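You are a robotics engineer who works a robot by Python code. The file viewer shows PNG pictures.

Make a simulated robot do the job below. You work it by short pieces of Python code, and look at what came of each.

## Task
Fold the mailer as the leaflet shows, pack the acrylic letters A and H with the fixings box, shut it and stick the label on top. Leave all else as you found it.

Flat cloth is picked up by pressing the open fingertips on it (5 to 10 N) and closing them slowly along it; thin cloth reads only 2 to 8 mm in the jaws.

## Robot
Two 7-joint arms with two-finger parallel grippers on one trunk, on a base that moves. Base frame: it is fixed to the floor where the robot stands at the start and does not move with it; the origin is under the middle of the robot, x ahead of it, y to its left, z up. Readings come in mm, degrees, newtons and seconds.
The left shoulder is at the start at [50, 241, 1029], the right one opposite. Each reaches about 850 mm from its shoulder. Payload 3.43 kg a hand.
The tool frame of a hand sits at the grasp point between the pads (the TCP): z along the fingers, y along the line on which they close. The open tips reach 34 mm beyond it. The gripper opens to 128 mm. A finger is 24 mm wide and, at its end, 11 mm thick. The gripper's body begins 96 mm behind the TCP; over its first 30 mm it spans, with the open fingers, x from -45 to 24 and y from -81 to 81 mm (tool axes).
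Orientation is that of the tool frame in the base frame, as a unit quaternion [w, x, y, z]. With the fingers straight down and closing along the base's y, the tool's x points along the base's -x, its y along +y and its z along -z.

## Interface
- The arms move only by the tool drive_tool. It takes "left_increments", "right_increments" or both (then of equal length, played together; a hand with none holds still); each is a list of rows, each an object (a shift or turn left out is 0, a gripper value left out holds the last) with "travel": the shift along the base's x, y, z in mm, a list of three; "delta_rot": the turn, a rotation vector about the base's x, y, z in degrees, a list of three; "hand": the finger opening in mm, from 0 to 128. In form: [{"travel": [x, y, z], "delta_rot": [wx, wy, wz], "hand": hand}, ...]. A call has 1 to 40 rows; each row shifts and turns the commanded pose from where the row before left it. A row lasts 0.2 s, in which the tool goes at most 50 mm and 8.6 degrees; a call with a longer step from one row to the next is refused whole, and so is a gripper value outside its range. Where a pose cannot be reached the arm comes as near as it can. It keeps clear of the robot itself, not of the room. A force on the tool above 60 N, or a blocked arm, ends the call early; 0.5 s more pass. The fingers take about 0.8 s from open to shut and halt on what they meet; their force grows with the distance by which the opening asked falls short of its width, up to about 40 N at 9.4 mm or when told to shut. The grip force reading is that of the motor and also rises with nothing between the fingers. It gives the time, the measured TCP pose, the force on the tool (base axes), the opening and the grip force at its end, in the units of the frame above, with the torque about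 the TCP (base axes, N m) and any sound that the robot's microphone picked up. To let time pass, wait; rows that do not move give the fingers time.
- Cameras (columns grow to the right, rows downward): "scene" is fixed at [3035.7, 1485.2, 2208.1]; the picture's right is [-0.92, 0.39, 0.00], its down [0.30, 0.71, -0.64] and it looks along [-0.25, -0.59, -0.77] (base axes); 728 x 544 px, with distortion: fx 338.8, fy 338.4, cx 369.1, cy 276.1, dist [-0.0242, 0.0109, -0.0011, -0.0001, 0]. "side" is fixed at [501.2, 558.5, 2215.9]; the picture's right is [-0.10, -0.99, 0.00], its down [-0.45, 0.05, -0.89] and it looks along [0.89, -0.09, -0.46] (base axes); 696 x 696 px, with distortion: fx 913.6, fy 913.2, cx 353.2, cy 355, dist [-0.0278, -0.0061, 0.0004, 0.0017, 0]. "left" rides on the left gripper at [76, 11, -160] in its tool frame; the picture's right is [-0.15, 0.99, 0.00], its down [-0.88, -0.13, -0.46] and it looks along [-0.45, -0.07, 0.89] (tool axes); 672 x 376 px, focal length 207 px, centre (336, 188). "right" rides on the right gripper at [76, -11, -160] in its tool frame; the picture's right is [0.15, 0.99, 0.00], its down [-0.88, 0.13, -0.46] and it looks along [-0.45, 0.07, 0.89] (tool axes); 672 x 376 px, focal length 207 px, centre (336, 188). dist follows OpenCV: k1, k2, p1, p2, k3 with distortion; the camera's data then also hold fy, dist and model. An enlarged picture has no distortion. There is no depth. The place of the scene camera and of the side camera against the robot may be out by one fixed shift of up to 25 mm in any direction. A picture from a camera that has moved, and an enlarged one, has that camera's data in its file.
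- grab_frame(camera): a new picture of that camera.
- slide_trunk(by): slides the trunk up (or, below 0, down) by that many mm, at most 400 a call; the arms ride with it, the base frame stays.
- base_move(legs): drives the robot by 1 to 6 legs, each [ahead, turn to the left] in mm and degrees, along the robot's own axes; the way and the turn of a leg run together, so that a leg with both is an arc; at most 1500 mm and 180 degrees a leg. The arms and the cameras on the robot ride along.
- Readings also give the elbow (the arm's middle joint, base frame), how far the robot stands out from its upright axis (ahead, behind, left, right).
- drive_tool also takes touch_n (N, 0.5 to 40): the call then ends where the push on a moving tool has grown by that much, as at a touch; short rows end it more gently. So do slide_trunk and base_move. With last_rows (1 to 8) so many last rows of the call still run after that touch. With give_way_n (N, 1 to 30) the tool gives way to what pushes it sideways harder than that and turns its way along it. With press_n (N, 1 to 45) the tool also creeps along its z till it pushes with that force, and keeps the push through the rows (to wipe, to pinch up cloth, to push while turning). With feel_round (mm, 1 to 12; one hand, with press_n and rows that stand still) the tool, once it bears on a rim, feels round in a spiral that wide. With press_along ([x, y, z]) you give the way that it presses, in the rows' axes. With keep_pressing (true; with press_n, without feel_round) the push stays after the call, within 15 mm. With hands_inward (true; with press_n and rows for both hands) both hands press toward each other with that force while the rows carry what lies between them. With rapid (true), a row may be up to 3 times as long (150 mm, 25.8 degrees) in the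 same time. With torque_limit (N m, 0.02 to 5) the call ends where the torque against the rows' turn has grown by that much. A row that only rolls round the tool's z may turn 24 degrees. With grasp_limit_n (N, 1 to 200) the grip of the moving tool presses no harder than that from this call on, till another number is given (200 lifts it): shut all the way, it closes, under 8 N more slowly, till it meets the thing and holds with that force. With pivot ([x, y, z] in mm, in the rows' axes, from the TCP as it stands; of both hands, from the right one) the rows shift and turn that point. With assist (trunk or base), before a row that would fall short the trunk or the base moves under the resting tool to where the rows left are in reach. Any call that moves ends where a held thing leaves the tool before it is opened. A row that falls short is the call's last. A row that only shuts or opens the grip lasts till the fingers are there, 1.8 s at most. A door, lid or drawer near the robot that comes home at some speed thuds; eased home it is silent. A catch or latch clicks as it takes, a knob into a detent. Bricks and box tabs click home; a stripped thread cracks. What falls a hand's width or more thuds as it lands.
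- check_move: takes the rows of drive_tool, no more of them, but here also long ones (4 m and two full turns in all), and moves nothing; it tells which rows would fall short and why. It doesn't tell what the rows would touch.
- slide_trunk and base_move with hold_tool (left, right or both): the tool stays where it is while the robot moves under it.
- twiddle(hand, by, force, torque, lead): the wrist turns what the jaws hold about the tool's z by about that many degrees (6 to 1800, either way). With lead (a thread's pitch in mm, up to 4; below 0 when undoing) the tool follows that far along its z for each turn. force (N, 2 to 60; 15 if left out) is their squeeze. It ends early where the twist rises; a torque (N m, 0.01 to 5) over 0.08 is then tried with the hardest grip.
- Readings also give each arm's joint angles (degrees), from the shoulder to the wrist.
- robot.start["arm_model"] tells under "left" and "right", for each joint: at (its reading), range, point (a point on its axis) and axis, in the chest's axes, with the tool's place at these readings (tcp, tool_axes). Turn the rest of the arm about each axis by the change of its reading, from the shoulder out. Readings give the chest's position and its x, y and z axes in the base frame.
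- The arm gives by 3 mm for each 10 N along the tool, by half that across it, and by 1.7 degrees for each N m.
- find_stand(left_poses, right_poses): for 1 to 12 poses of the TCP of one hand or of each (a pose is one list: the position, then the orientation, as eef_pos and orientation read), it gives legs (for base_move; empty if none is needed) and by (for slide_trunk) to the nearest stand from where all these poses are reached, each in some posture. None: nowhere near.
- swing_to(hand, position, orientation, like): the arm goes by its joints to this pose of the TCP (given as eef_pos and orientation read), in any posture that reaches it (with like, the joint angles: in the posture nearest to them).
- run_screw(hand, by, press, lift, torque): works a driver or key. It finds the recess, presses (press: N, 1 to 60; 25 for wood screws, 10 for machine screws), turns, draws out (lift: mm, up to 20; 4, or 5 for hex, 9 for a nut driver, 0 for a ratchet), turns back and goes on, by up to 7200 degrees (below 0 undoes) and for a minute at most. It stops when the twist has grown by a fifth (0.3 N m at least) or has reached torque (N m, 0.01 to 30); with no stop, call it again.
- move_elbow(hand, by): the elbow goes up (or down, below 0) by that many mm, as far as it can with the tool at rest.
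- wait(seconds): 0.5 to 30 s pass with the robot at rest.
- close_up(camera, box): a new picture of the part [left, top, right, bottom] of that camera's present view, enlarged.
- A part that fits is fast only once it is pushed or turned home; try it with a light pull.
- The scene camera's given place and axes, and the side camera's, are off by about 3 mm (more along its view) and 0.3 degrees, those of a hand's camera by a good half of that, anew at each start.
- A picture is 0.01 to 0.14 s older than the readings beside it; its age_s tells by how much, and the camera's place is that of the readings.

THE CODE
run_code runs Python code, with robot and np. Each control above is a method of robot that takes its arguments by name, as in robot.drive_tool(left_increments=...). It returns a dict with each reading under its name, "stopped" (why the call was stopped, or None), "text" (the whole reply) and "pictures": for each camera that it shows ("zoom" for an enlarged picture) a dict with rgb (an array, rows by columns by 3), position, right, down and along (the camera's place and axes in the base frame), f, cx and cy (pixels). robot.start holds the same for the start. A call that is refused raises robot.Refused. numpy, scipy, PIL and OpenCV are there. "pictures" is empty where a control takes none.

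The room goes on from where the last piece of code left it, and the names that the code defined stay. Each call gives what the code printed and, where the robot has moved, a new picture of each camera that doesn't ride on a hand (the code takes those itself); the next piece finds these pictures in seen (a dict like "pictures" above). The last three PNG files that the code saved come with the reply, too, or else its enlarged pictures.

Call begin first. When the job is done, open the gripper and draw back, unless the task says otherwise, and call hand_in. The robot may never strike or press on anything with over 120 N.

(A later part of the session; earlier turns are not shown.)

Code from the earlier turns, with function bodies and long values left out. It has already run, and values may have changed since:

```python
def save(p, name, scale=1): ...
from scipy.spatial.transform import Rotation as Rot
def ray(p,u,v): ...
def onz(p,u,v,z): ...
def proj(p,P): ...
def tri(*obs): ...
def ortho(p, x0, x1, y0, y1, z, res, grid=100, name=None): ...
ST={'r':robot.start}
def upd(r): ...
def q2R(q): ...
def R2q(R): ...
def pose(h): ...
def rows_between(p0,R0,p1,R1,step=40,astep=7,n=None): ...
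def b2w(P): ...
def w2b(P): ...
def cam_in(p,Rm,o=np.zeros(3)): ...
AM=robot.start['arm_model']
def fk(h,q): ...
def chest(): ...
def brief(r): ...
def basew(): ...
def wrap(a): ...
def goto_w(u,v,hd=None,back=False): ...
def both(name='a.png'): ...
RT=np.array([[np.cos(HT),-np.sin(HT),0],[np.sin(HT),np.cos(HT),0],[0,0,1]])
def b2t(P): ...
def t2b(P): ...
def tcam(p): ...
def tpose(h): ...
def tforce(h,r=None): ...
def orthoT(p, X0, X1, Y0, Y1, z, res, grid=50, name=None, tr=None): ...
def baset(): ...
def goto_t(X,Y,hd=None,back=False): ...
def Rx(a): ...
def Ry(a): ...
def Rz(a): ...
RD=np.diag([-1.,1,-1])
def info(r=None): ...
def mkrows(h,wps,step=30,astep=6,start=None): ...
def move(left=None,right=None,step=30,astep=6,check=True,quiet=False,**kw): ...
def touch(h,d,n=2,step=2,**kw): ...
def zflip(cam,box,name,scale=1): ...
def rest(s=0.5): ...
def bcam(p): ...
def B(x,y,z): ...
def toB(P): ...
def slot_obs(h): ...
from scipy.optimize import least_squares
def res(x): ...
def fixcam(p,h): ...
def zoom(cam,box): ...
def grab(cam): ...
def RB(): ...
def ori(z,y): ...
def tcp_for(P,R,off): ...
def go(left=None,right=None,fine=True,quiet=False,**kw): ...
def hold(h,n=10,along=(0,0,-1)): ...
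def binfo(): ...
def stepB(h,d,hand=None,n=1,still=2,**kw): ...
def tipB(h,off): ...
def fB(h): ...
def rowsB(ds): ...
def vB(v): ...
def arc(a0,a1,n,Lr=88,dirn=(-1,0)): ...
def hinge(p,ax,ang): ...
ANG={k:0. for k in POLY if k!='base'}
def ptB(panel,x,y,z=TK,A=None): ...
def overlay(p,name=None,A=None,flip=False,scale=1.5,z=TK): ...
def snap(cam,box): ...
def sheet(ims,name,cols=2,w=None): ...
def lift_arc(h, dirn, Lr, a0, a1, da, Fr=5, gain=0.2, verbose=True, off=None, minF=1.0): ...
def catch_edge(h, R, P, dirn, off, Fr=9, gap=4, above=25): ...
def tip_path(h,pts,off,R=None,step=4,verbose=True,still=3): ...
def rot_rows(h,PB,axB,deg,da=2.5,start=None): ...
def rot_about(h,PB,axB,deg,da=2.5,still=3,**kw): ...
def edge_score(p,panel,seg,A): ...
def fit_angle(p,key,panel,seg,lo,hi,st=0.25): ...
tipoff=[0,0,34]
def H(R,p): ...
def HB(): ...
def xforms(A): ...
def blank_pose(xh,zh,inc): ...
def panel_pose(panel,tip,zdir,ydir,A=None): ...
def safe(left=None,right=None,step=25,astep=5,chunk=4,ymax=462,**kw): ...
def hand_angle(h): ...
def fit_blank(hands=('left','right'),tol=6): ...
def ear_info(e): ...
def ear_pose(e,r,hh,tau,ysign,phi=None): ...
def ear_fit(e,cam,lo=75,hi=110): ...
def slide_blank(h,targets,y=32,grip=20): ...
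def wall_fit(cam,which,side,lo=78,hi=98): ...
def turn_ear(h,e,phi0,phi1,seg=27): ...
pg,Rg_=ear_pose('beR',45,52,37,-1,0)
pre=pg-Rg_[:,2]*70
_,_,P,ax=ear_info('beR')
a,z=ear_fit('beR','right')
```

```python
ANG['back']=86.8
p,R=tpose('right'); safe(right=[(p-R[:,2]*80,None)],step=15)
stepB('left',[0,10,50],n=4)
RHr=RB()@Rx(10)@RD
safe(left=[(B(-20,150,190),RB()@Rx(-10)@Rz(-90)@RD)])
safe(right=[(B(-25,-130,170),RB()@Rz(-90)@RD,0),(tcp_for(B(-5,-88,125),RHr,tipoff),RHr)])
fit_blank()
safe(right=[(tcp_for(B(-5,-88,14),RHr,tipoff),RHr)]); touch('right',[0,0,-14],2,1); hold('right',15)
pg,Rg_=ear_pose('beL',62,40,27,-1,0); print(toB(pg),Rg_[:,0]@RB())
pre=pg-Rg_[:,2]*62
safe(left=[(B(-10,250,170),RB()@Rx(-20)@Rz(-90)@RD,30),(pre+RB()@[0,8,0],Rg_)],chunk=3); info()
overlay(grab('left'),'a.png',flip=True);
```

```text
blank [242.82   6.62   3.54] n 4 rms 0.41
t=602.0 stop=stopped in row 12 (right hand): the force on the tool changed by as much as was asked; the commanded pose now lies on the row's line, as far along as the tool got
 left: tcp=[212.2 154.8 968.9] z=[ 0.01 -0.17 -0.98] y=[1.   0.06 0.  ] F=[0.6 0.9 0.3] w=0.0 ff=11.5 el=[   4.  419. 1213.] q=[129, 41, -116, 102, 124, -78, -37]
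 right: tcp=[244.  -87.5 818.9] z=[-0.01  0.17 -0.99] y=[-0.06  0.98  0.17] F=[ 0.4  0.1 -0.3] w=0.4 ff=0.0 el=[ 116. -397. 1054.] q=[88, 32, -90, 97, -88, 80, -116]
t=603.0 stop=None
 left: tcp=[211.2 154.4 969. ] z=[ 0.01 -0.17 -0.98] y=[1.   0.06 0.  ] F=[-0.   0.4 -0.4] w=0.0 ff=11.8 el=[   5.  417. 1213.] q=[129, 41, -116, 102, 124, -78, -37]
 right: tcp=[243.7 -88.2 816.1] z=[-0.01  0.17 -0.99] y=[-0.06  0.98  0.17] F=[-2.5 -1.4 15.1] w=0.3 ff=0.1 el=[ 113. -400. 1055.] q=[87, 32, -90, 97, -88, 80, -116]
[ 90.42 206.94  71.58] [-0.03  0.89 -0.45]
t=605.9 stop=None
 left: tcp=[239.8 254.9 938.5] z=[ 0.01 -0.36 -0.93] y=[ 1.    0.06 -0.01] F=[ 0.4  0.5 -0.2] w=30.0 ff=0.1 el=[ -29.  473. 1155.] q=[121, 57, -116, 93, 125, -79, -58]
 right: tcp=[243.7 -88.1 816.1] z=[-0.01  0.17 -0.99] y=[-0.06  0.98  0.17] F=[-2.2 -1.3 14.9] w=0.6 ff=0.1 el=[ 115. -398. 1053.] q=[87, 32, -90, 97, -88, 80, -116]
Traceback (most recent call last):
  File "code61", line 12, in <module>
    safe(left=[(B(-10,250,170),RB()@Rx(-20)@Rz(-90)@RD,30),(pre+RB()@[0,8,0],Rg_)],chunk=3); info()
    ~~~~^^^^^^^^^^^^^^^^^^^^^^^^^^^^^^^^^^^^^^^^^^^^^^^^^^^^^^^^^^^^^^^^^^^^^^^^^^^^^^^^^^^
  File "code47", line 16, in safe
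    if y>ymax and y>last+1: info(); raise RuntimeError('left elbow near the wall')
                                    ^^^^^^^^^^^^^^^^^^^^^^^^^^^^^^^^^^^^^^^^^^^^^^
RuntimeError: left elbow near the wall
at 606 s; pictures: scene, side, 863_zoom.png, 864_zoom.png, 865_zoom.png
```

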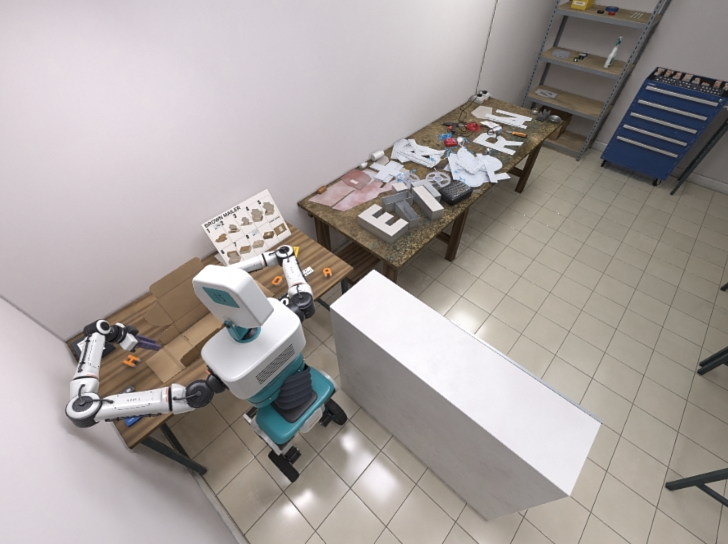

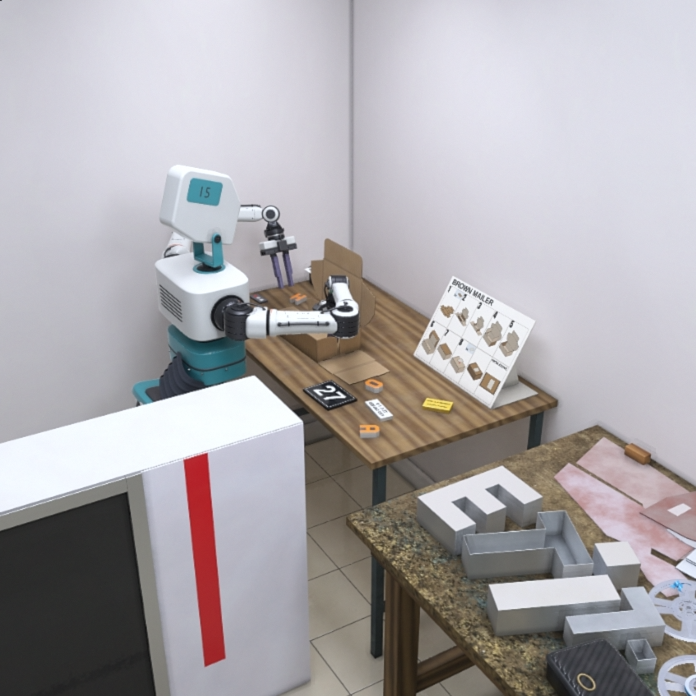

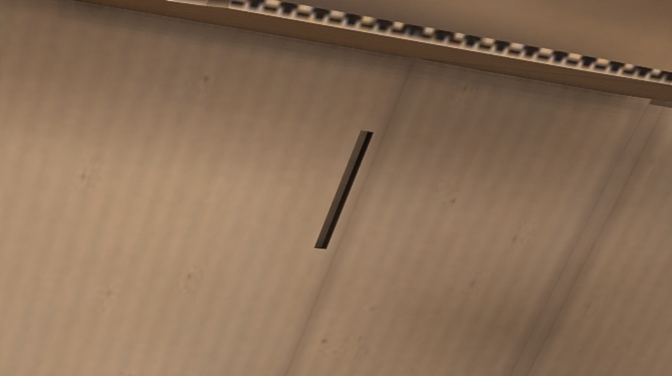

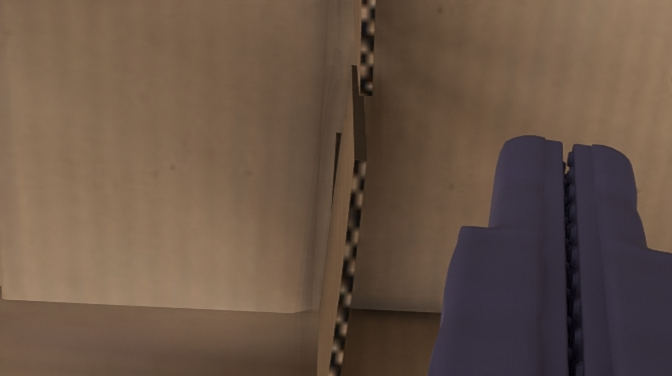

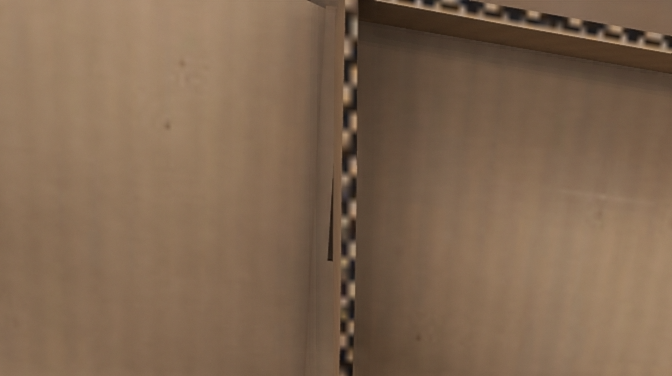

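```python
def chestT():
    c,Rc=chest(); return b2t(c),RT.T@Rc
def fkT(h,q):
    c,Rc=chestT(); P,R,pts,ax=fk(h,q); return c+Rc@P,Rc@R,c+pts@Rc.T
def ik(h,p,R,q0,ez=None,w=0.3):
    rg=np.array(AM[h]['range'])
    def f(q):
        P,Rr,pts=fkT(h,q); e=np.r_[P-p,Rot.from_matrix(Rr@R.T).as_rotvec(degrees=True)*4,(q-q0)*0.003]
        return np.r_[e,(pts[3][2]-ez)*w] if ez is not None else e
    s_=least_squares(f,np.clip(q0,rg[:,0]+.01,rg[:,1]-.01),bounds=(rg[:,0],rg[:,1])); return s_.x,np.linalg.norm(s_.fun[:6]),fkT(h,s_.x)[2][3]
def swivel(h,p,R,q0=None,zs=range(850,1351,50)):
    q0=np.array(ST['r'][h+'_joint angles']) if q0 is None else q0
    for ez in zs:
        q,e,el=ik(h,p,R,q0,ez,0.1)
        if e<2 and abs(el[2]-ez)<15: print('  ',el.round(),q.round())
print('now'); swivel('left',*tpose('left'))
print('pre'); swivel('left',pre,Rg_)
print('grip'); swivel('left',pg,Rg_)
for ph in(45,90,138):
    print(ph); swivel('left',*ear_pose('beL',62,40,27,-1,ph),zs=range(900,1301,100))
```

```text
now
   [   7.  452. 1000.] [  67.   49.  -39.   93.   94. -110.  -48.]
   [ -10.  474. 1050.] [ 82.  56. -62.  93. 104. -99. -50.]
   [ -22.  481. 1100.] [100.  59. -88.  93. 114. -89. -53.]
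   [ -32.  475. 1150.] [ 119.   57. -114.   93.  124.  -79.  -58.]
   [ -37.  457. 1200.] [ 134.   51. -136.   93.  136.  -71.  -65.]
pre
   [  54.  404. 1000.] [  71.   37.  -43.   66.   87. -107.  -62.]
   [  43.  428. 1050.] [ 84.  44. -69.  66. 105. -95. -63.]
   [  37.  433. 1100.] [ 98.  45. -96.  66. 121. -85. -67.]
   [  35.  421. 1150.] [ 112.   42. -122.   66.  139.  -77.  -74.]
   [  39.  389. 1198.] [ 123.   33. -147.   66.  161.  -71.  -85.]
grip
   [ 52. 381. 950.] [  61.   32.  -33.   70.   77. -106.  -61.]
   [  45.  416. 1000.] [ 72.  40. -58.  70.  96. -93. -61.]
   [  43.  428. 1050.] [ 85.  44. -83.  70. 111. -83. -63.]
   [  44.  425. 1100.] [  99.   43. -107.   70.  127.  -74.  -68.]
   [  49.  405. 1150.] [ 112.   37. -132.   70.  146.  -66.  -77.]
45
   [ -5. 408. 900.] [  44.   38.  -27.  109.   64. -101.   -1.]
   [ -12.  467. 1000.] [ 67.  54. -61. 109.  80. -79.   7.]
   [ -13.  475. 1100.] [ 101.   57. -104.  109.   93.  -59.    8.]
   [  -9.  437. 1200.] [ 129.   45. -142.  109.  113.  -38.    2.]
90
   [ 41. 354. 904.] [  52.   27.  -45.  118.   42. -115.   58.]
   [  53.  405. 1000.] [ 73.  38. -70. 118.  59. -98.  73.]
   [  54.  413. 1100.] [ 98.  40. -98. 118.  70. -80.  81.]
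   [  44.  380. 1200.] [ 122.   32. -126.  118.   81.  -60.   87.]
138
   [ 118.  278. 1100.] [  96.   12.  -98.   89.   77. -100.  124.]
   [  95.  236. 1200.] [ 117.    4. -125.   89.  100.  -77.  124.]
at 606 s; pictures: none, as the robot has not moved
```

```python
def tuck_elbow(zt=970):
    e=b2t(ST['r']['left_elbow']); r=upd(robot.move_elbow(hand='left',by=float(zt-e[2]))); print('elbow',e.round(),'->',b2t(r['left_elbow']).round())
move(left=[(pre+RB()@[0,8,0],Rg_)],step=12,quiet=True); rest(); info()
tuck_elbow(990)
go(left=[(pre,Rg_),(pg,Rg_)],step=8,quiet=True,touch_n=4); tuck_elbow(960); info()
overlay(grab('left'),'a.png',flip=True); overlay(zoom('scene',[60,260,260,420]),'b.png');
```

```text
t=608.3 stop=None
 left: tcp=[318.7 255.4 909. ] z=[-0.02 -0.45 -0.89] y=[ 1.    0.06 -0.05] F=[-0.8 -1.1 -0.5] w=30.0 ff=0.0 el=[  30.  430. 1135.] q=[109, 44, -115, 66, 134, -80, -73]
 right: tcp=[243.7 -88.1 816.1] z=[-0.01  0.17 -0.99] y=[-0.06  0.98  0.17] F=[-3.  -2.8 15.1] w=0.6 ff=0.1 el=[ 116. -395. 1055.] q=[88, 32, -90, 97, -88, 80, -116]
elbow [  30.  430. 1135.] -> [  43.  431. 1057.]
elbow [  48.  426. 1029.] -> [ 52. 402. 963.]
t=616.7 stop=None
 left: tcp=[321.3 217.1 852.3] z=[-0.02 -0.46 -0.89] y=[ 1.    0.06 -0.06] F=[-0.1  0.  -0.9] w=30.0 ff=0.1 el=[ 52. 402. 963.] q=[69, 37, -47, 70, 89, -101, -60]
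 right: tcp=[243.8 -88.1 816.1] z=[-0.01  0.17 -0.99] y=[-0.06  0.98  0.17] F=[-0.3 -1.8 16.8] w=0.1 ff=0.0 el=[ 117. -401. 1054.] q=[92, 32, -92, 97, -84, 80, -116]
at 617 s; pictures: scene, side, a.png, b.png
```

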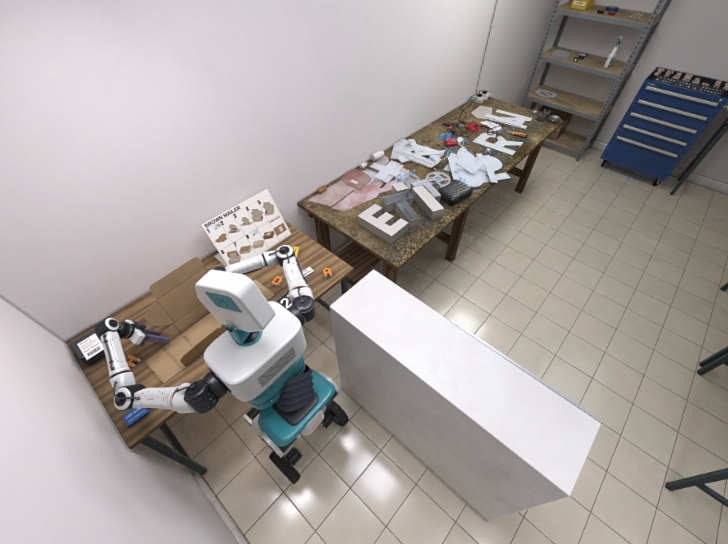

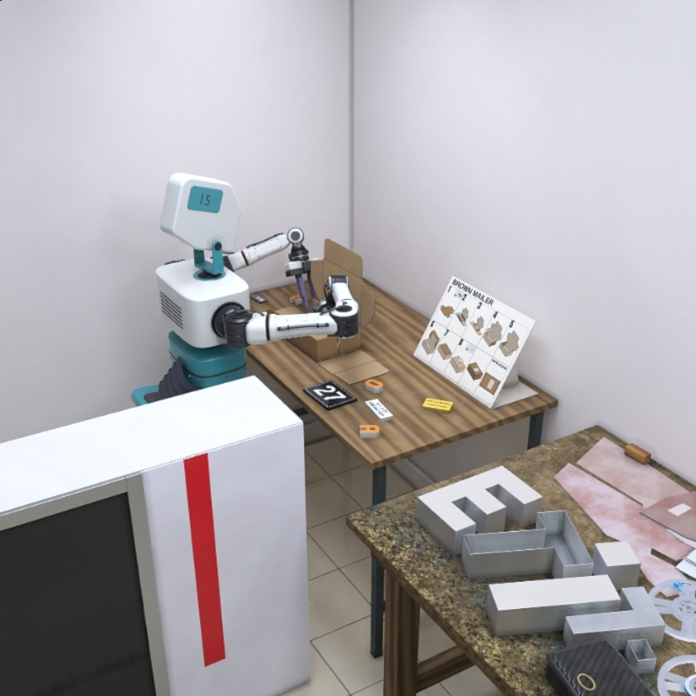

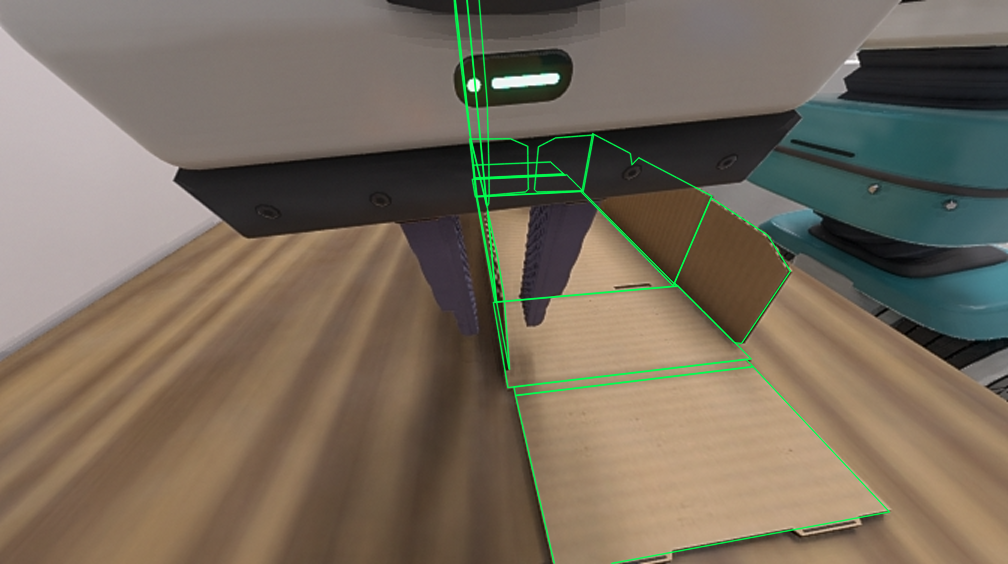

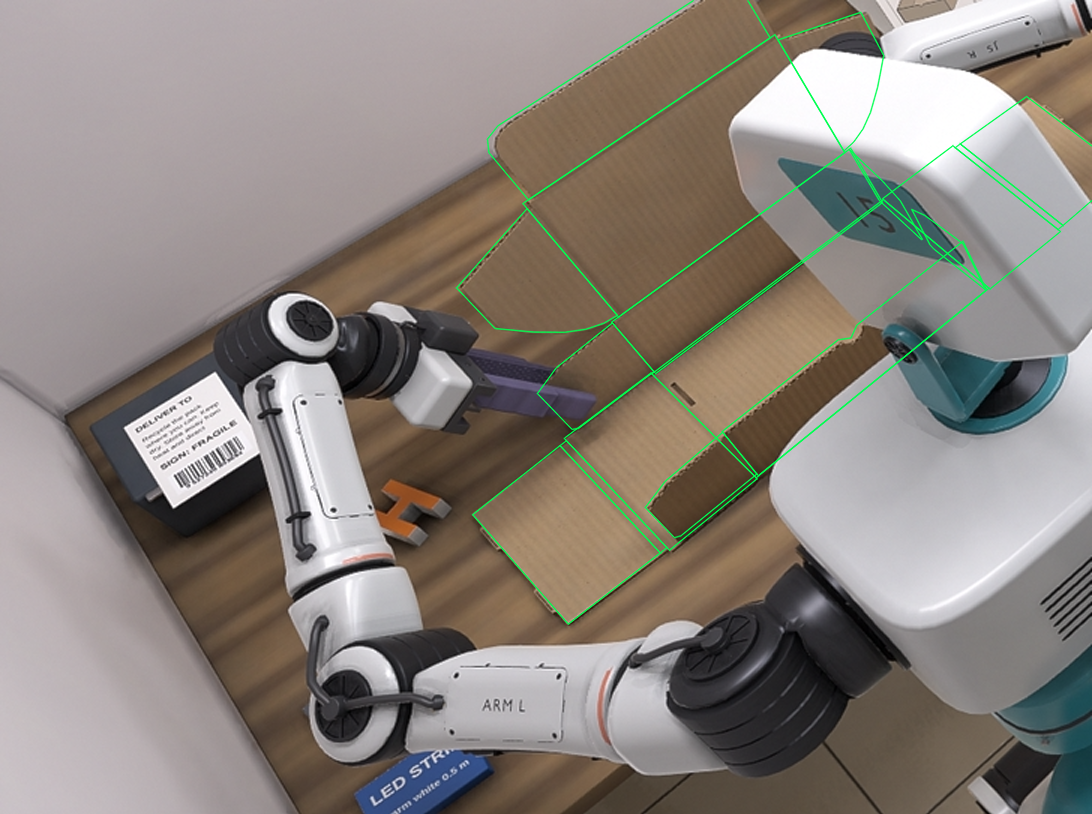

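```python
print(ST['r']['chest axes'],chestT()[0])
stepB('left',[0,0,0],hand=0,still=6,grasp_limit_n=14); binfo()
turn_ear('left','beL',0,100,seg=12.5); ANG['beL']=100; info()
overlay(zoom('scene',[60,260,260,420]),'a.png'); overlay(grab('right'),'b.png',flip=True);
```

```text
[[0.4574, -0.8892, 0.0013], [0.8892, 0.4574, -0.0001], [-0.0005, 0.0012, 1.0]] [-227.6   -24.28 1043.7 ]
  B left tcp [ 92.  205.2  71.5] tip [ 90.3 189.7  41.3] F [ 0.7 -3.   0.9] w 2.2
  B right tcp [ -4.9 -94.7  36.4] tip [ -4.7 -88.8   2.9] F [ 0.1 -0.6 14.5] w 0.1
rot 12.5 F [-0.9 -2.3  0.6] M [-0.04 -0.03 -0.11] w 2.2 el [ 28. 423. 953.] 
rot 12.5 F [-1.1 -3.1  1.7] M [ 0.02 -0.02 -0.19] w 2.1 el [  7. 441. 950.] 
rot 12.5 F [-0.4 -2.8  1.3] M [-0.   -0.07 -0.19] w 2.1 el [ -1. 451. 943.] 
rot 12.5 F [-0.4 -2.5 -0.1] M [ 0.05  0.05 -0.23] w 2.1 el [ -3. 448. 944.] 
rot 12.5 F [-1.2 -3.1  0.1] M [ 0.    0.04 -0.3 ] w 2.1 el [  9. 436. 937.] 
rot 12.5 F [-0.6 -2.2  2.2] M [-0.06 -0.09 -0.26] w 2.1 el [ 25. 419. 933.] 
rot 12.5 F [-1.1 -3.5  1. ] M [-0.04  0.02 -0.3 ] w 2.1 el [ 51. 394. 952.] 
rot 12.5 F [-1.3 -1.4  2. ] M [ 0.02 -0.02 -0.18] w 2.1 el [ 76. 371. 971.] 
t=630.9 stop=None
 left: tcp=[249.7 124.  856. ] z=[ 0.4   0.1  -0.91] y=[-0.23  0.97  0.01] F=[-1.3 -1.5  2. ] w=2.1 ff=17.2 el=[ 76. 371. 971.] q=[73, 31, -66, 115, 57, -108, 82]
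 right: tcp=[243.8 -88.  816.1] z=[-0.    0.17 -0.98] y=[-0.06  0.98  0.17] F=[-0.8 -0.2 15.7] w=0.3 ff=0.1 el=[ 115. -397. 1053.] q=[93, 32, -92, 97, -84, 80, -116]
at 631 s; pictures: scene, side, a.png, b.png
```

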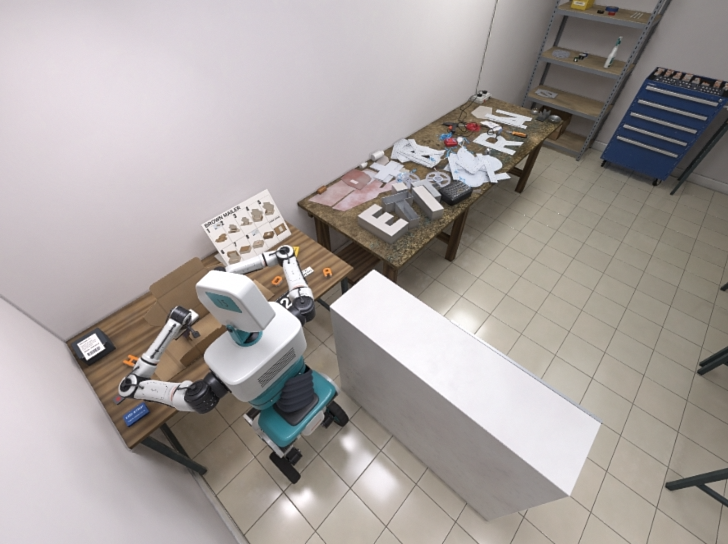

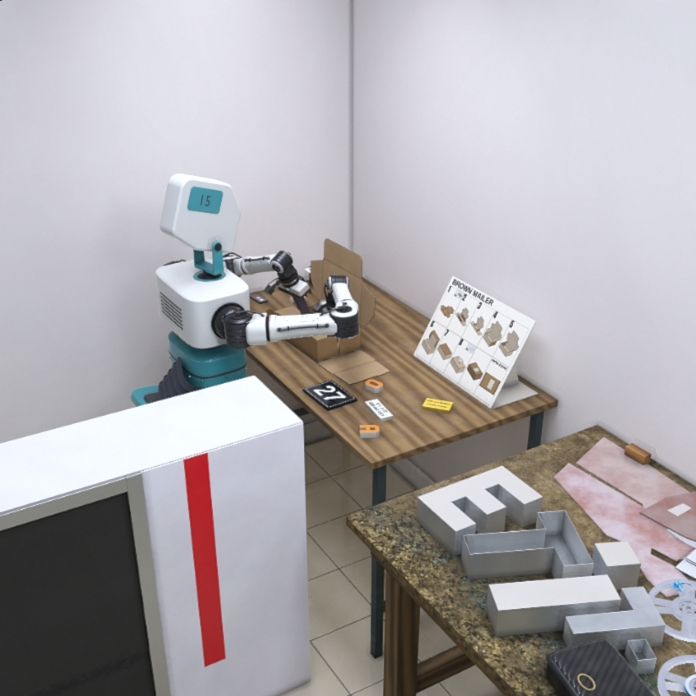

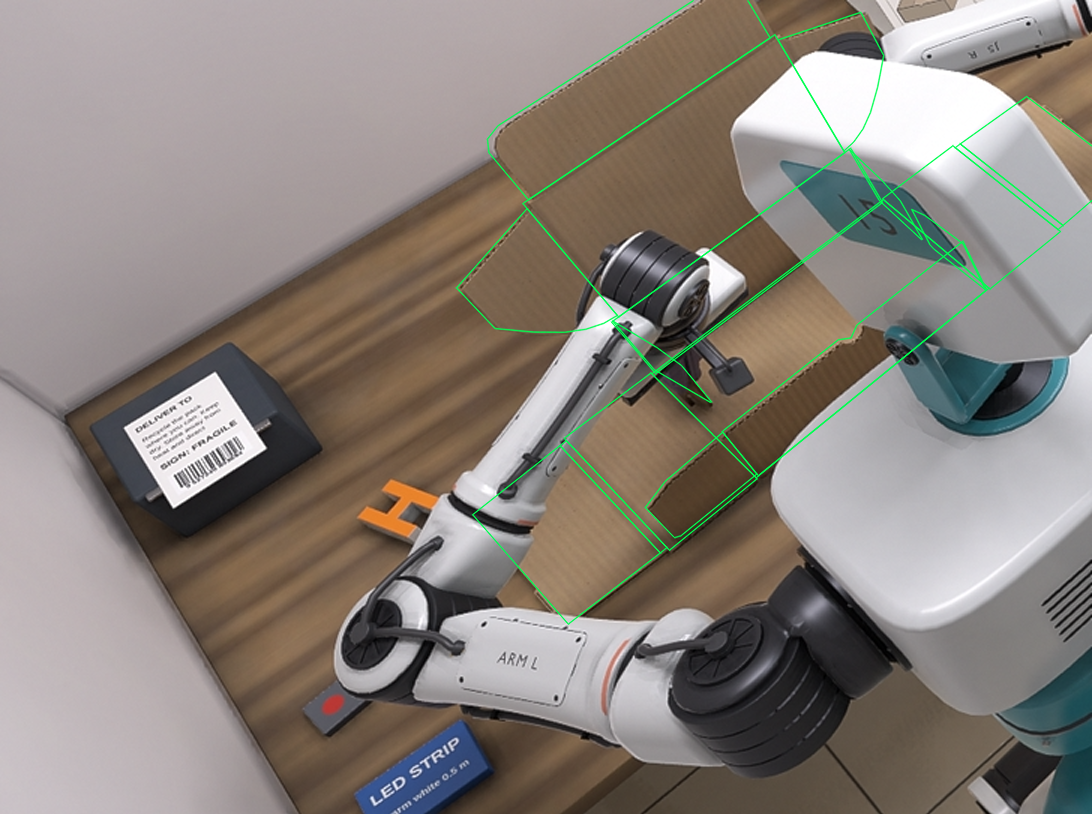

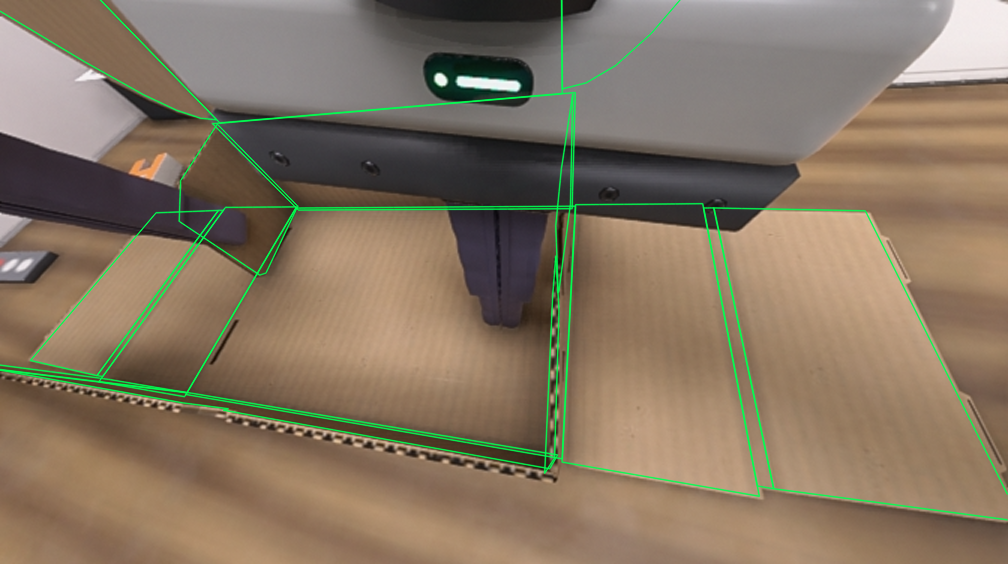

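```python
turn_ear('left','beL',100,138,seg=13); turn_ear('left','beL',138,93); stepB('left',[0,0,0],hand=36,still=4); rest(1)
ANG['beL']=92; a,z=ear_fit('beL','right'); print(a, ear_fit('beL','left')[0])
if a[1]>8: ANG['beL']=a[0]
overlay(grab('left'),'a.png',flip=True)
p,R=tpose('left'); safe(left=[(p-R[:,2]*90,None)],step=15); info()
print(ear_fit('beL','left')[0],wall_fit('right','front',1),wall_fit('right','front',-1))
for ys in(1,-1):
    pg,Rg_=ear_pose('feL',52,45,0,ys,0); print(ys,toB(pg),Rg_[:,0]@RB()); swivel('left',pg,Rg_,zs=range(900,1301,100))
```

```text
rot 12.666666666666666 F [-1.5 -2.6 -0.1] M [-0.04  0.03 -0.21] w 2.1 el [ 96. 346. 998.] 
rot 12.666666666666666 F [-0.8 -2.6 -0.3] M [ 0.01  0.1  -0.19] w 2.1 el [ 109.  314. 1024.] 
rot 12.666666666666666 F [-1.3 -3.9  1.5] M [ 0.06  0.05 -0.19] w 2.1 el [ 118.  282. 1055.] 
rot -22.5 F [-0.7 -1.7  2.3] M [-0.01 -0.05 -0.14] w 2.1 el [  96.  341. 1081.] 
rot -22.5 F [ 0.1 -1.5 -2. ] M [ 0.02  0.04 -0.12] w 2.1 el [  57.  407. 1075.] 
(94.5, 27.8) (91.75, 48.6)
t=644.1 stop=None
 left: tcp=[211.8 130.4 936.5] z=[ 0.41  0.05 -0.91] y=[-0.11  0.99  0.  ] F=[-0.6  0.5  0.1] w=36.2 ff=0.0 el=[  47.  412. 1113.] q=[108, 40, -87, 120, 86, -94, 84]
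 right: tcp=[243.9 -87.8 816.1] z=[-0.    0.17 -0.98] y=[-0.06  0.98  0.17] F=[-1.9 -1.2 16.1] w=0.3 ff=0.1 el=[ 116. -398. 1050.] q=[93, 32, -92, 97, -83, 80, -116]
(93.25, 35.4) (87.5, 34.6) (87.25, 35.2)
1 [-89.53 181.5   80.34] [0. 1. 0.]
   [  24.  445. 1000.] [  79.   48.  -65.  123.   91. -108.  -16.]
   [   6.  454. 1100.] [109.  51. -99. 123. 101. -88. -18.]
   [ -17.  420. 1200.] [ 136.   42. -131.  123.  114.  -67.  -24.]
-1 [-89.53 181.5   80.34] [ 0. -1.  0.]
   [  24.  445. 1000.] [  79.   48.  -65.  123.   91. -108.  164.]
   [   6.  454. 1100.] [109.  51. -99. 123. 101. -88. 162.]
   [ -17.  420. 1200.] [ 136.   42. -131.  123.  114.  -67.  156.]
at 644 s; pictures: scene, side, a.png
```

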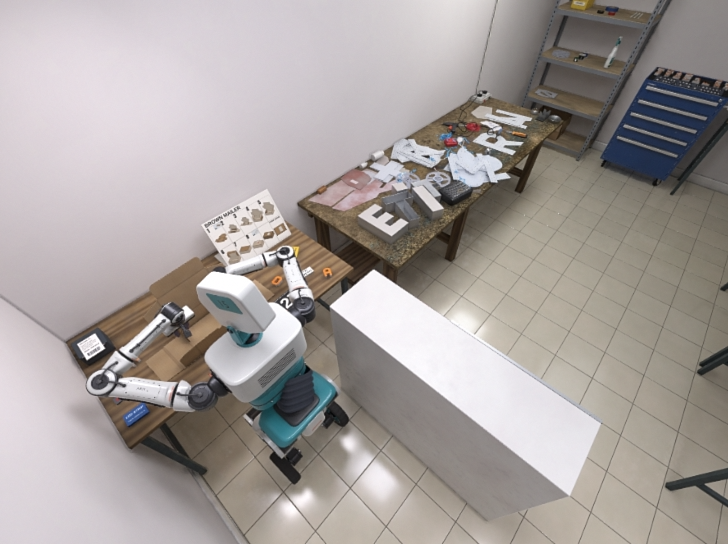

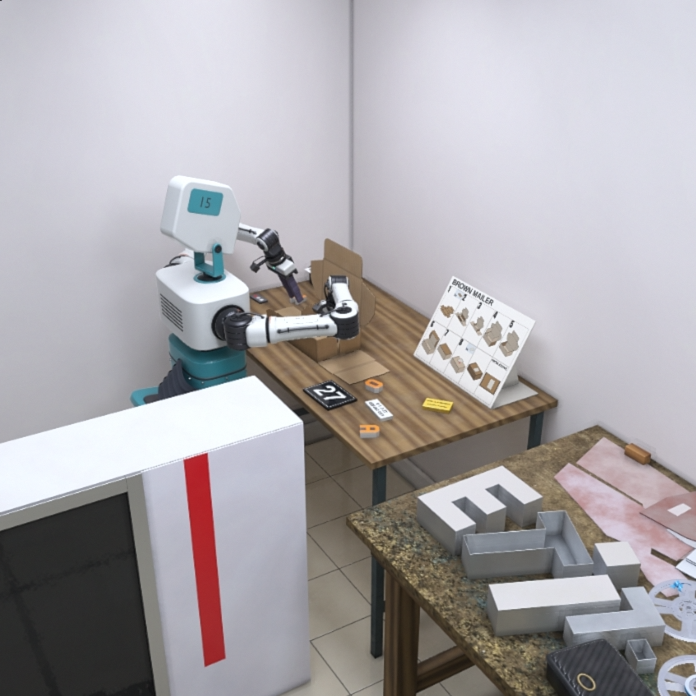

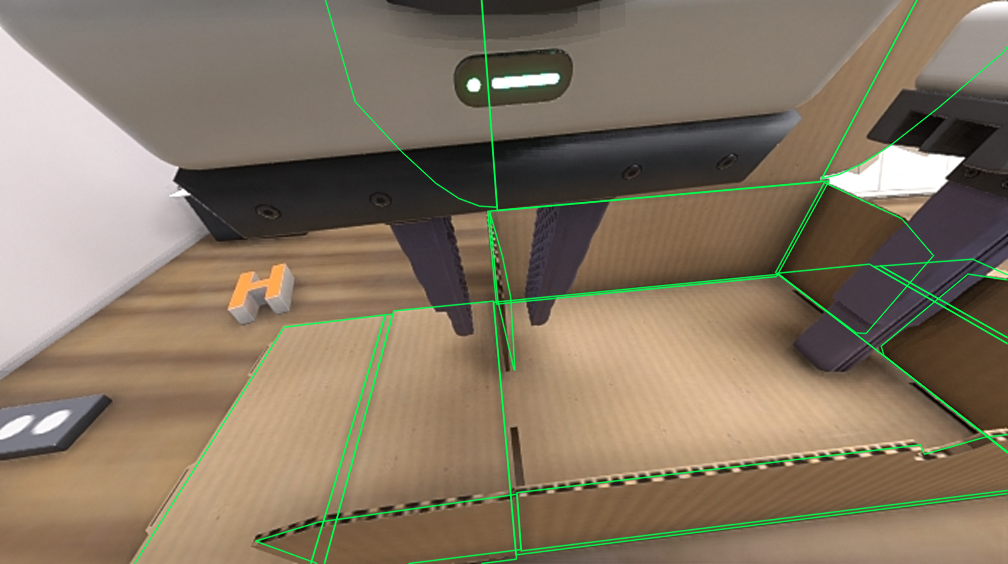

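```python
ANG['beL']=92.5; ANG['front']=87.5
pg,Rg_=ear_pose('feL',52,45,0,1,0)
r=upd(robot.move_elbow(hand='left',by=70))
safe(left=[(pg+[0,0,75],Rg_)],chunk=3); go(left=[(pg,Rg_)],step=10,quiet=True); info()
_,_,P,ax=ear_info('feL'); print(robot.check_move(left_increments=rot_rows('left',P,ax,138,5))['text'])
stepB('left',[0,0,0],hand=0,still=6,grasp_limit_n=14); binfo()
turn_ear('left','feL',0,138,seg=20); turn_ear('left','feL',138,93); stepB('left',[0,0,0],hand=36,still=4); rest(1)
ANG['feL']=92; print(ear_fit('feL','right')[0], ear_fit('feL','left')[0])
stepB('left',[0,0,70],n=4)
safe(left=[(B(-30,130,190),RB()@Rz(-90)@RD)]); fit_blank()
for e in('feL','beL'): print(e,ear_fit(e,'left')[0])
print(wall_fit('left','front',1))
overlay(grab('left'),'a.png',flip=True); overlay(zoom('scene',[60,260,260,420]),'b.png');
```

```text
t=654.8 stop=None
 left: tcp=[142.1 182.  860.5] z=[ 0.05  0.   -1.  ] y=[1.   0.06 0.05] F=[ 0.6  0.3 -0.3] w=36.2 ff=0.1 el=[   2.  450. 1111.] q=[113, 50, -104, 123, 102, -85, -18]
 right: tcp=[243.9 -87.7 816.1] z=[-0.    0.17 -0.98] y=[-0.06  0.98  0.17] F=[-0.8 -0.7 13.4] w=0.2 ff=0.1 el=[ 113. -400. 1049.] q=[94, 32, -92, 97, -83, 80, -116]
every row is in reach
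  B left tcp [-88.6 181.9  79.2] tip [-87.1 181.8  45.2] F [-0.8 -1.4  1. ] w 2.0
  B right tcp [ -4.8 -94.3  36.4] tip [ -4.6 -88.4   2.9] F [-1.  -0.7 14.1] w 0.2
rot 19.714285714285715 F [-0.9  1.4  2.2] M [-0.1   0.1   0.02] w 2.0 el [  10.  446. 1109.] 
rot 19.714285714285715 F [-1.1 -1.4  1.3] M [-0.26  0.15  0.04] w 2.0 el [  20.  435. 1108.] 
rot 19.714285714285715 F [-0.1  4.6  2.2] M [-0.15  0.16 -0.1 ] w 2.0 el [  37.  423. 1108.] 
rot 19.714285714285715 F [-1.4  1.9  1.1] M [-0.01  0.09 -0.11] w 2.0 el [  51.  408. 1107.] 
rot 19.714285714285715 F [0.5 4.5 1.9] M [-0.1   0.09 -0.13] w 2.1 el [  60.  397. 1109.] 
rot 19.714285714285715 F [-1.2  4.4  0.8] M [-0.07  0.15 -0.15] w 2.1 el [  67.  384. 1103.] 
rot 19.714285714285715 F [0.3 5.3 3. ] M [-0.03  0.07 -0.1 ] w 2.3 el [  74.  380. 1099.] 
rot -22.5 F [-2.5  3.   1.1] M [-0.06  0.19 -0.16] w 2.4 el [  65.  386. 1102.] 
rot -22.5 F [-2.3  1.5 -2.6] M [-0.14  0.06 -0.1 ] w 2.4 el [  56.  401. 1105.] 
(99.5, 7.5) (90.75, 19.7)
no slots seen
feL (91.5, 23.2)
beL (91.5, 35.5)
(88.25, 2.8)
at 685 s; pictures: scene, side, a.png, b.png
```

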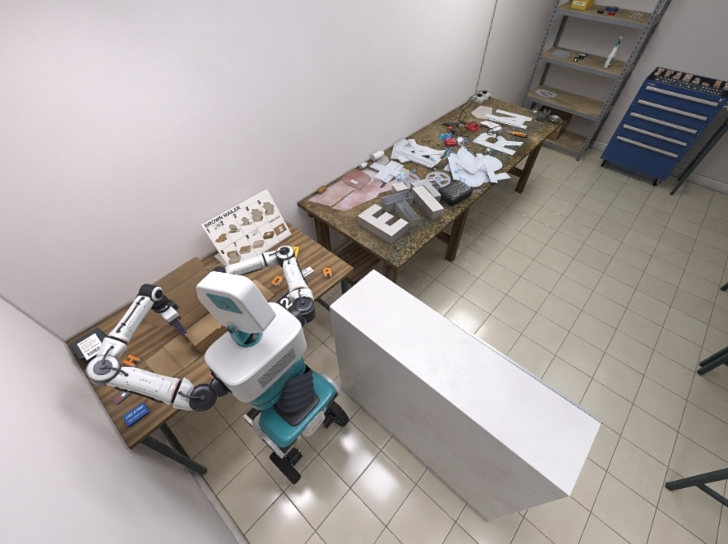

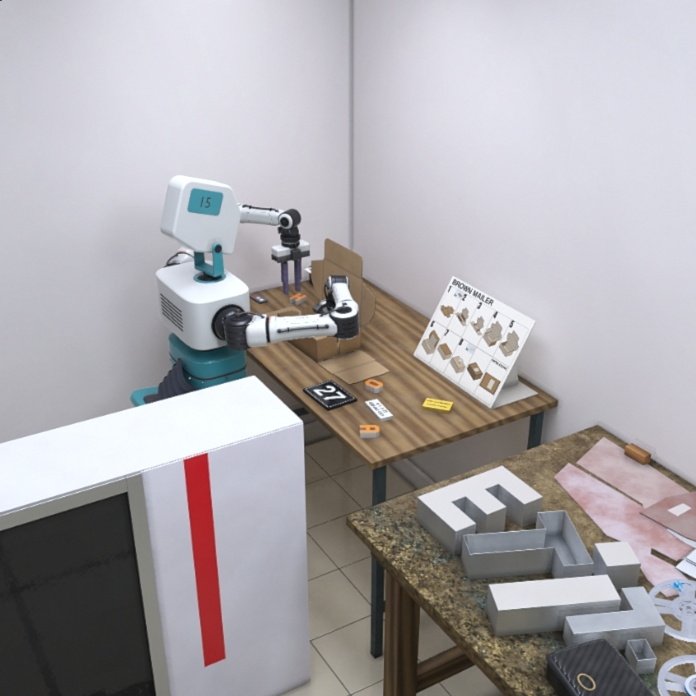

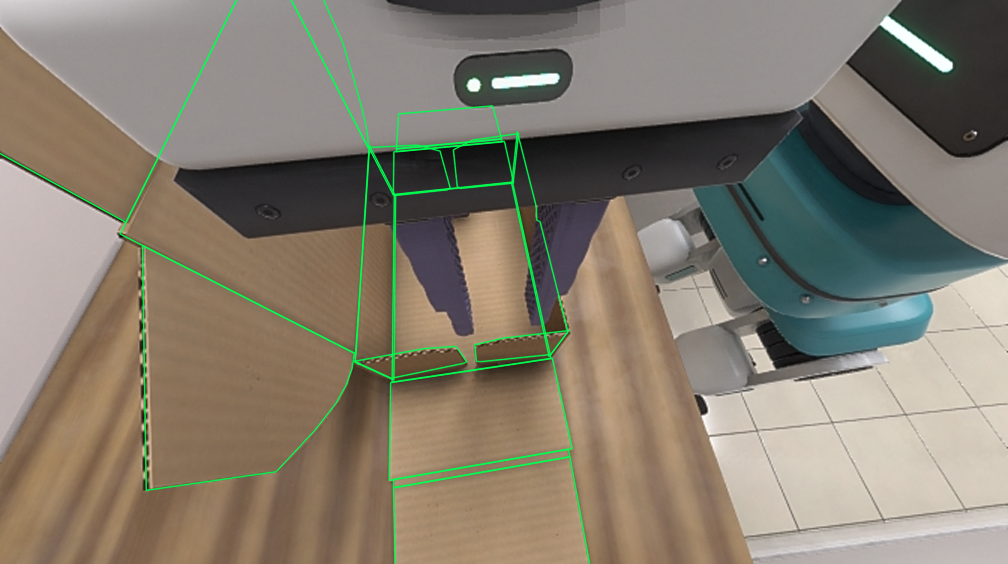

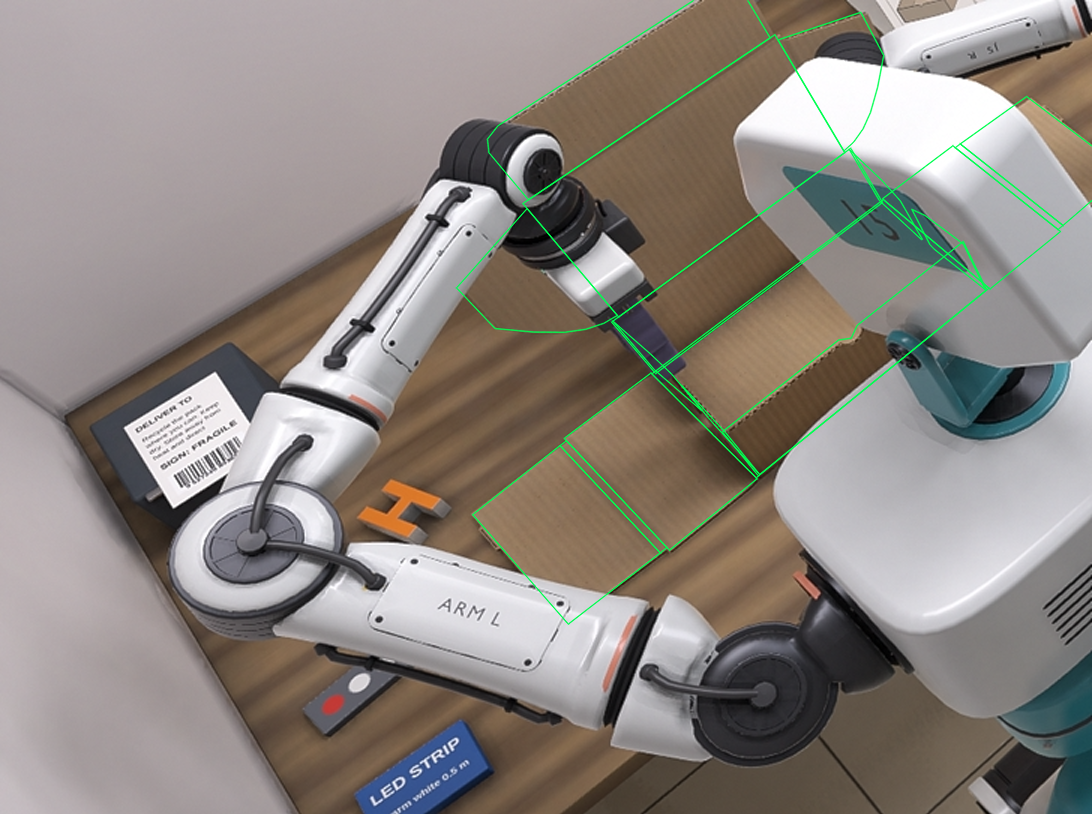

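```python
ANG['feL']=91.5; ANG['beL']=91.5
stepB('right',[0,0,40],n=4)
RS=RB()@Rx(2)@RD; print(RS[:,1]@RB())
safe(right=[(B(-10,-110,170),RB()@RD),(B(5,-250,150),RS,128)])
RH=RB()@Rx(-20)@Rz(-90)@RD
safe(left=[(B(-15,70,170),RB()@Rx(-10)@Rz(-90)@RD,70)]); fit_blank()
safe(left=[(tcp_for(B(-5,35,110),RH,tipoff),RH),(tcp_for(B(-5,35,16),RH,tipoff),RH)]); touch('left',[0,0,-14],2,1); hold('left',20)
RS=RB()@Rx(2)@RD; off=[0,-64,34]
safe(right=[(tcp_for(B(10,-319,40),RS,off),RS)])
overlay(grab('right'),'a.png',flip=True)
catch_edge('right',RS,(10,-313.5),(0,-1),off,Fr=5)
zflip('right',[200,80,380,180],'b.png');
```

```text
[0.   1.   0.03]
blank [243.23   5.3    3.54] n 1 rms 0.0
t=698.4 stop=stopped in row 11 (left hand): the force on the tool changed by as much as was asked; the commanded pose now lies on the row's line, as far along as the tool got
 left: tcp=[234.8  51.  819.8] z=[ 0.02 -0.35 -0.94] y=[ 1.    0.06 -0.  ] F=[ 1.8  0.3 -0.1] w=70.1 ff=0.1 el=[  72.  386. 1098.] q=[100, 33, -106, 100, 106, -60, -28]
 right: tcp=[ 262.6 -242.3  927.7] z=[-0.    0.03 -1.  ] y=[-0.07  1.    0.03] F=[-0.1 -0.7 -0.5] w=127.8 ff=0.0 el=[  65. -470. 1106.] q=[102, 47, -87, 95, -80, 99, -132]
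t=699.4 stop=None
 left: tcp=[234.8  51.1 819.4] z=[ 0.02 -0.35 -0.94] y=[1.   0.06 0.  ] F=[-3.5  3.2 20.3] w=70.3 ff=0.2 el=[  74.  382. 1096.] q=[99, 33, -106, 99, 106, -60, -28]
 right: tcp=[ 260.5 -243.   928.8] z=[ 0.    0.03 -1.  ] y=[-0.07  1.    0.03] F=[ 0.5 -0.1 -0.2] w=127.8 ff=0.1 el=[  65. -470. 1106.] q=[102, 47, -87, 95, -80, 99, -132]
table [   9.1 -317.     0.2] True
edge 5 [   8.6 -313.5    0.7] [ 1.2 -4.6  0.6]
at 714 s; pictures: scene, side, a.png, b.png
```

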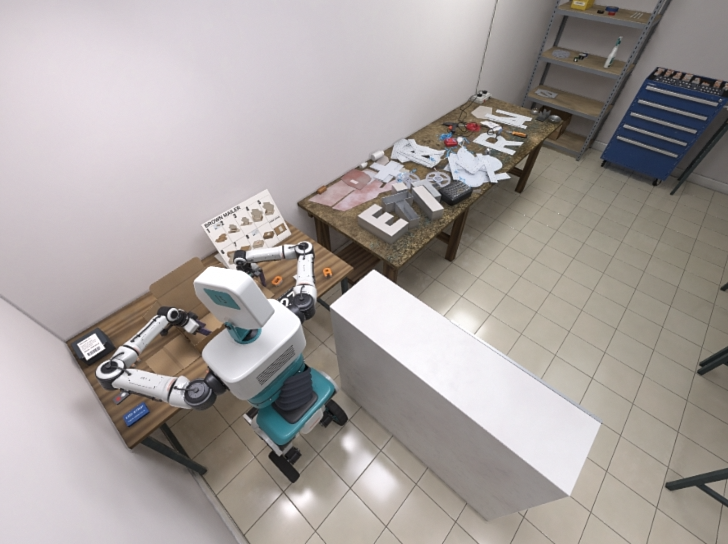

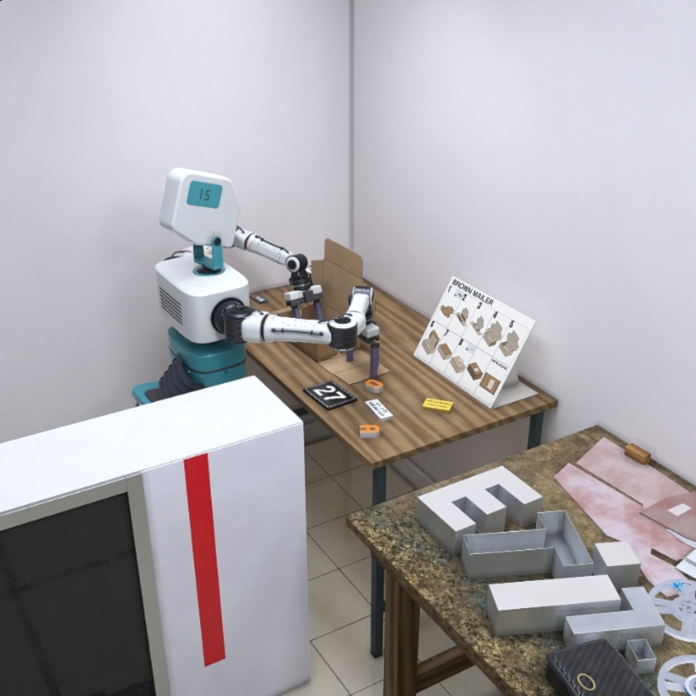

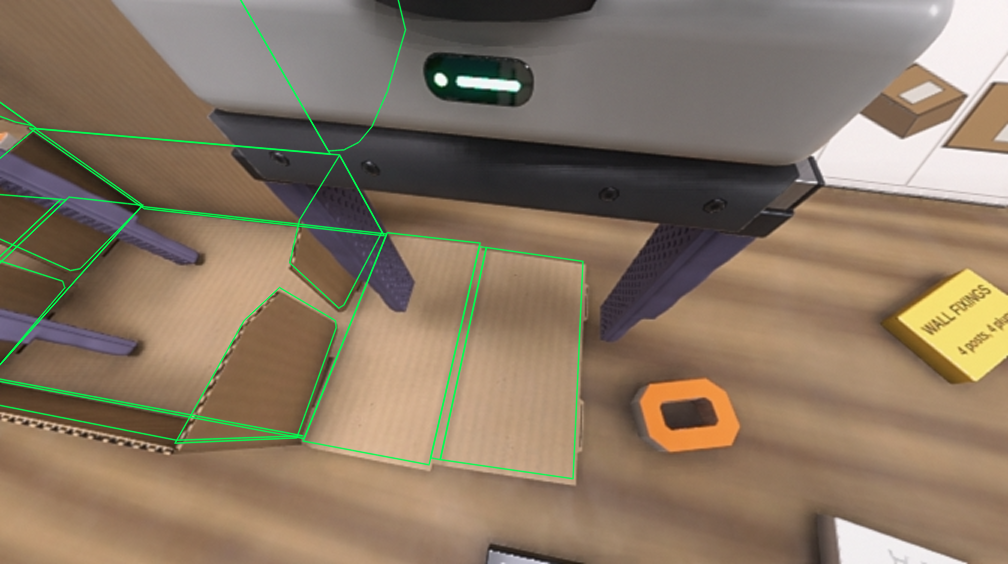

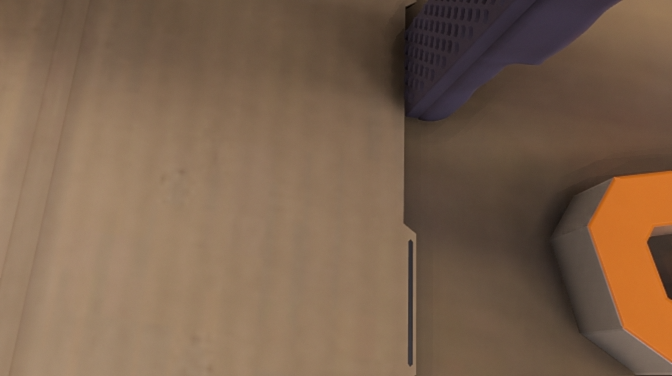

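```python
def quick_arc(h,sy,amax=44,short=4.5):
    aa=np.r_[0,1,2.5,5,8.5,12.5,np.linspace(17,amax,7)]; rr=181.5-short*np.minimum(aa/30,1)**1.3
    P=np.stack([0*aa,sy*rr*np.cos(np.radians(aa)),rr*np.sin(np.radians(aa))],1)
    r=upd(robot.drive_tool(**{h+'_increments':rowsB(np.diff(P,axis=0))})); print(r['stopped'],fB(h),tipB(h,[0,sy*64,34]))
quick_arc('right',-1)
ANG['soR']=36; ANG['stR']=8; ANG['siR']=8
overlay(zoom('side',[275,255,445,415]),'a.png'); overlay(grab('right'),'b.png',flip=True); rest(); binfo()
```

```text
None [-1.17 -0.05  0.6 ] [   7.92 -255.13  123.18]
  B left tcp [-5.5 46.  39.7] tip [-5.4 34.2  7.8] F [-3.2  3.8 20. ] w 70.3
  B right tcp [   7.9 -192.6  158.9] tip [   8.1 -191.4  124.9] F [-1.1  1.2 -0.1] w 127.8
at 718 s; pictures: scene, side, a.png, b.png
```

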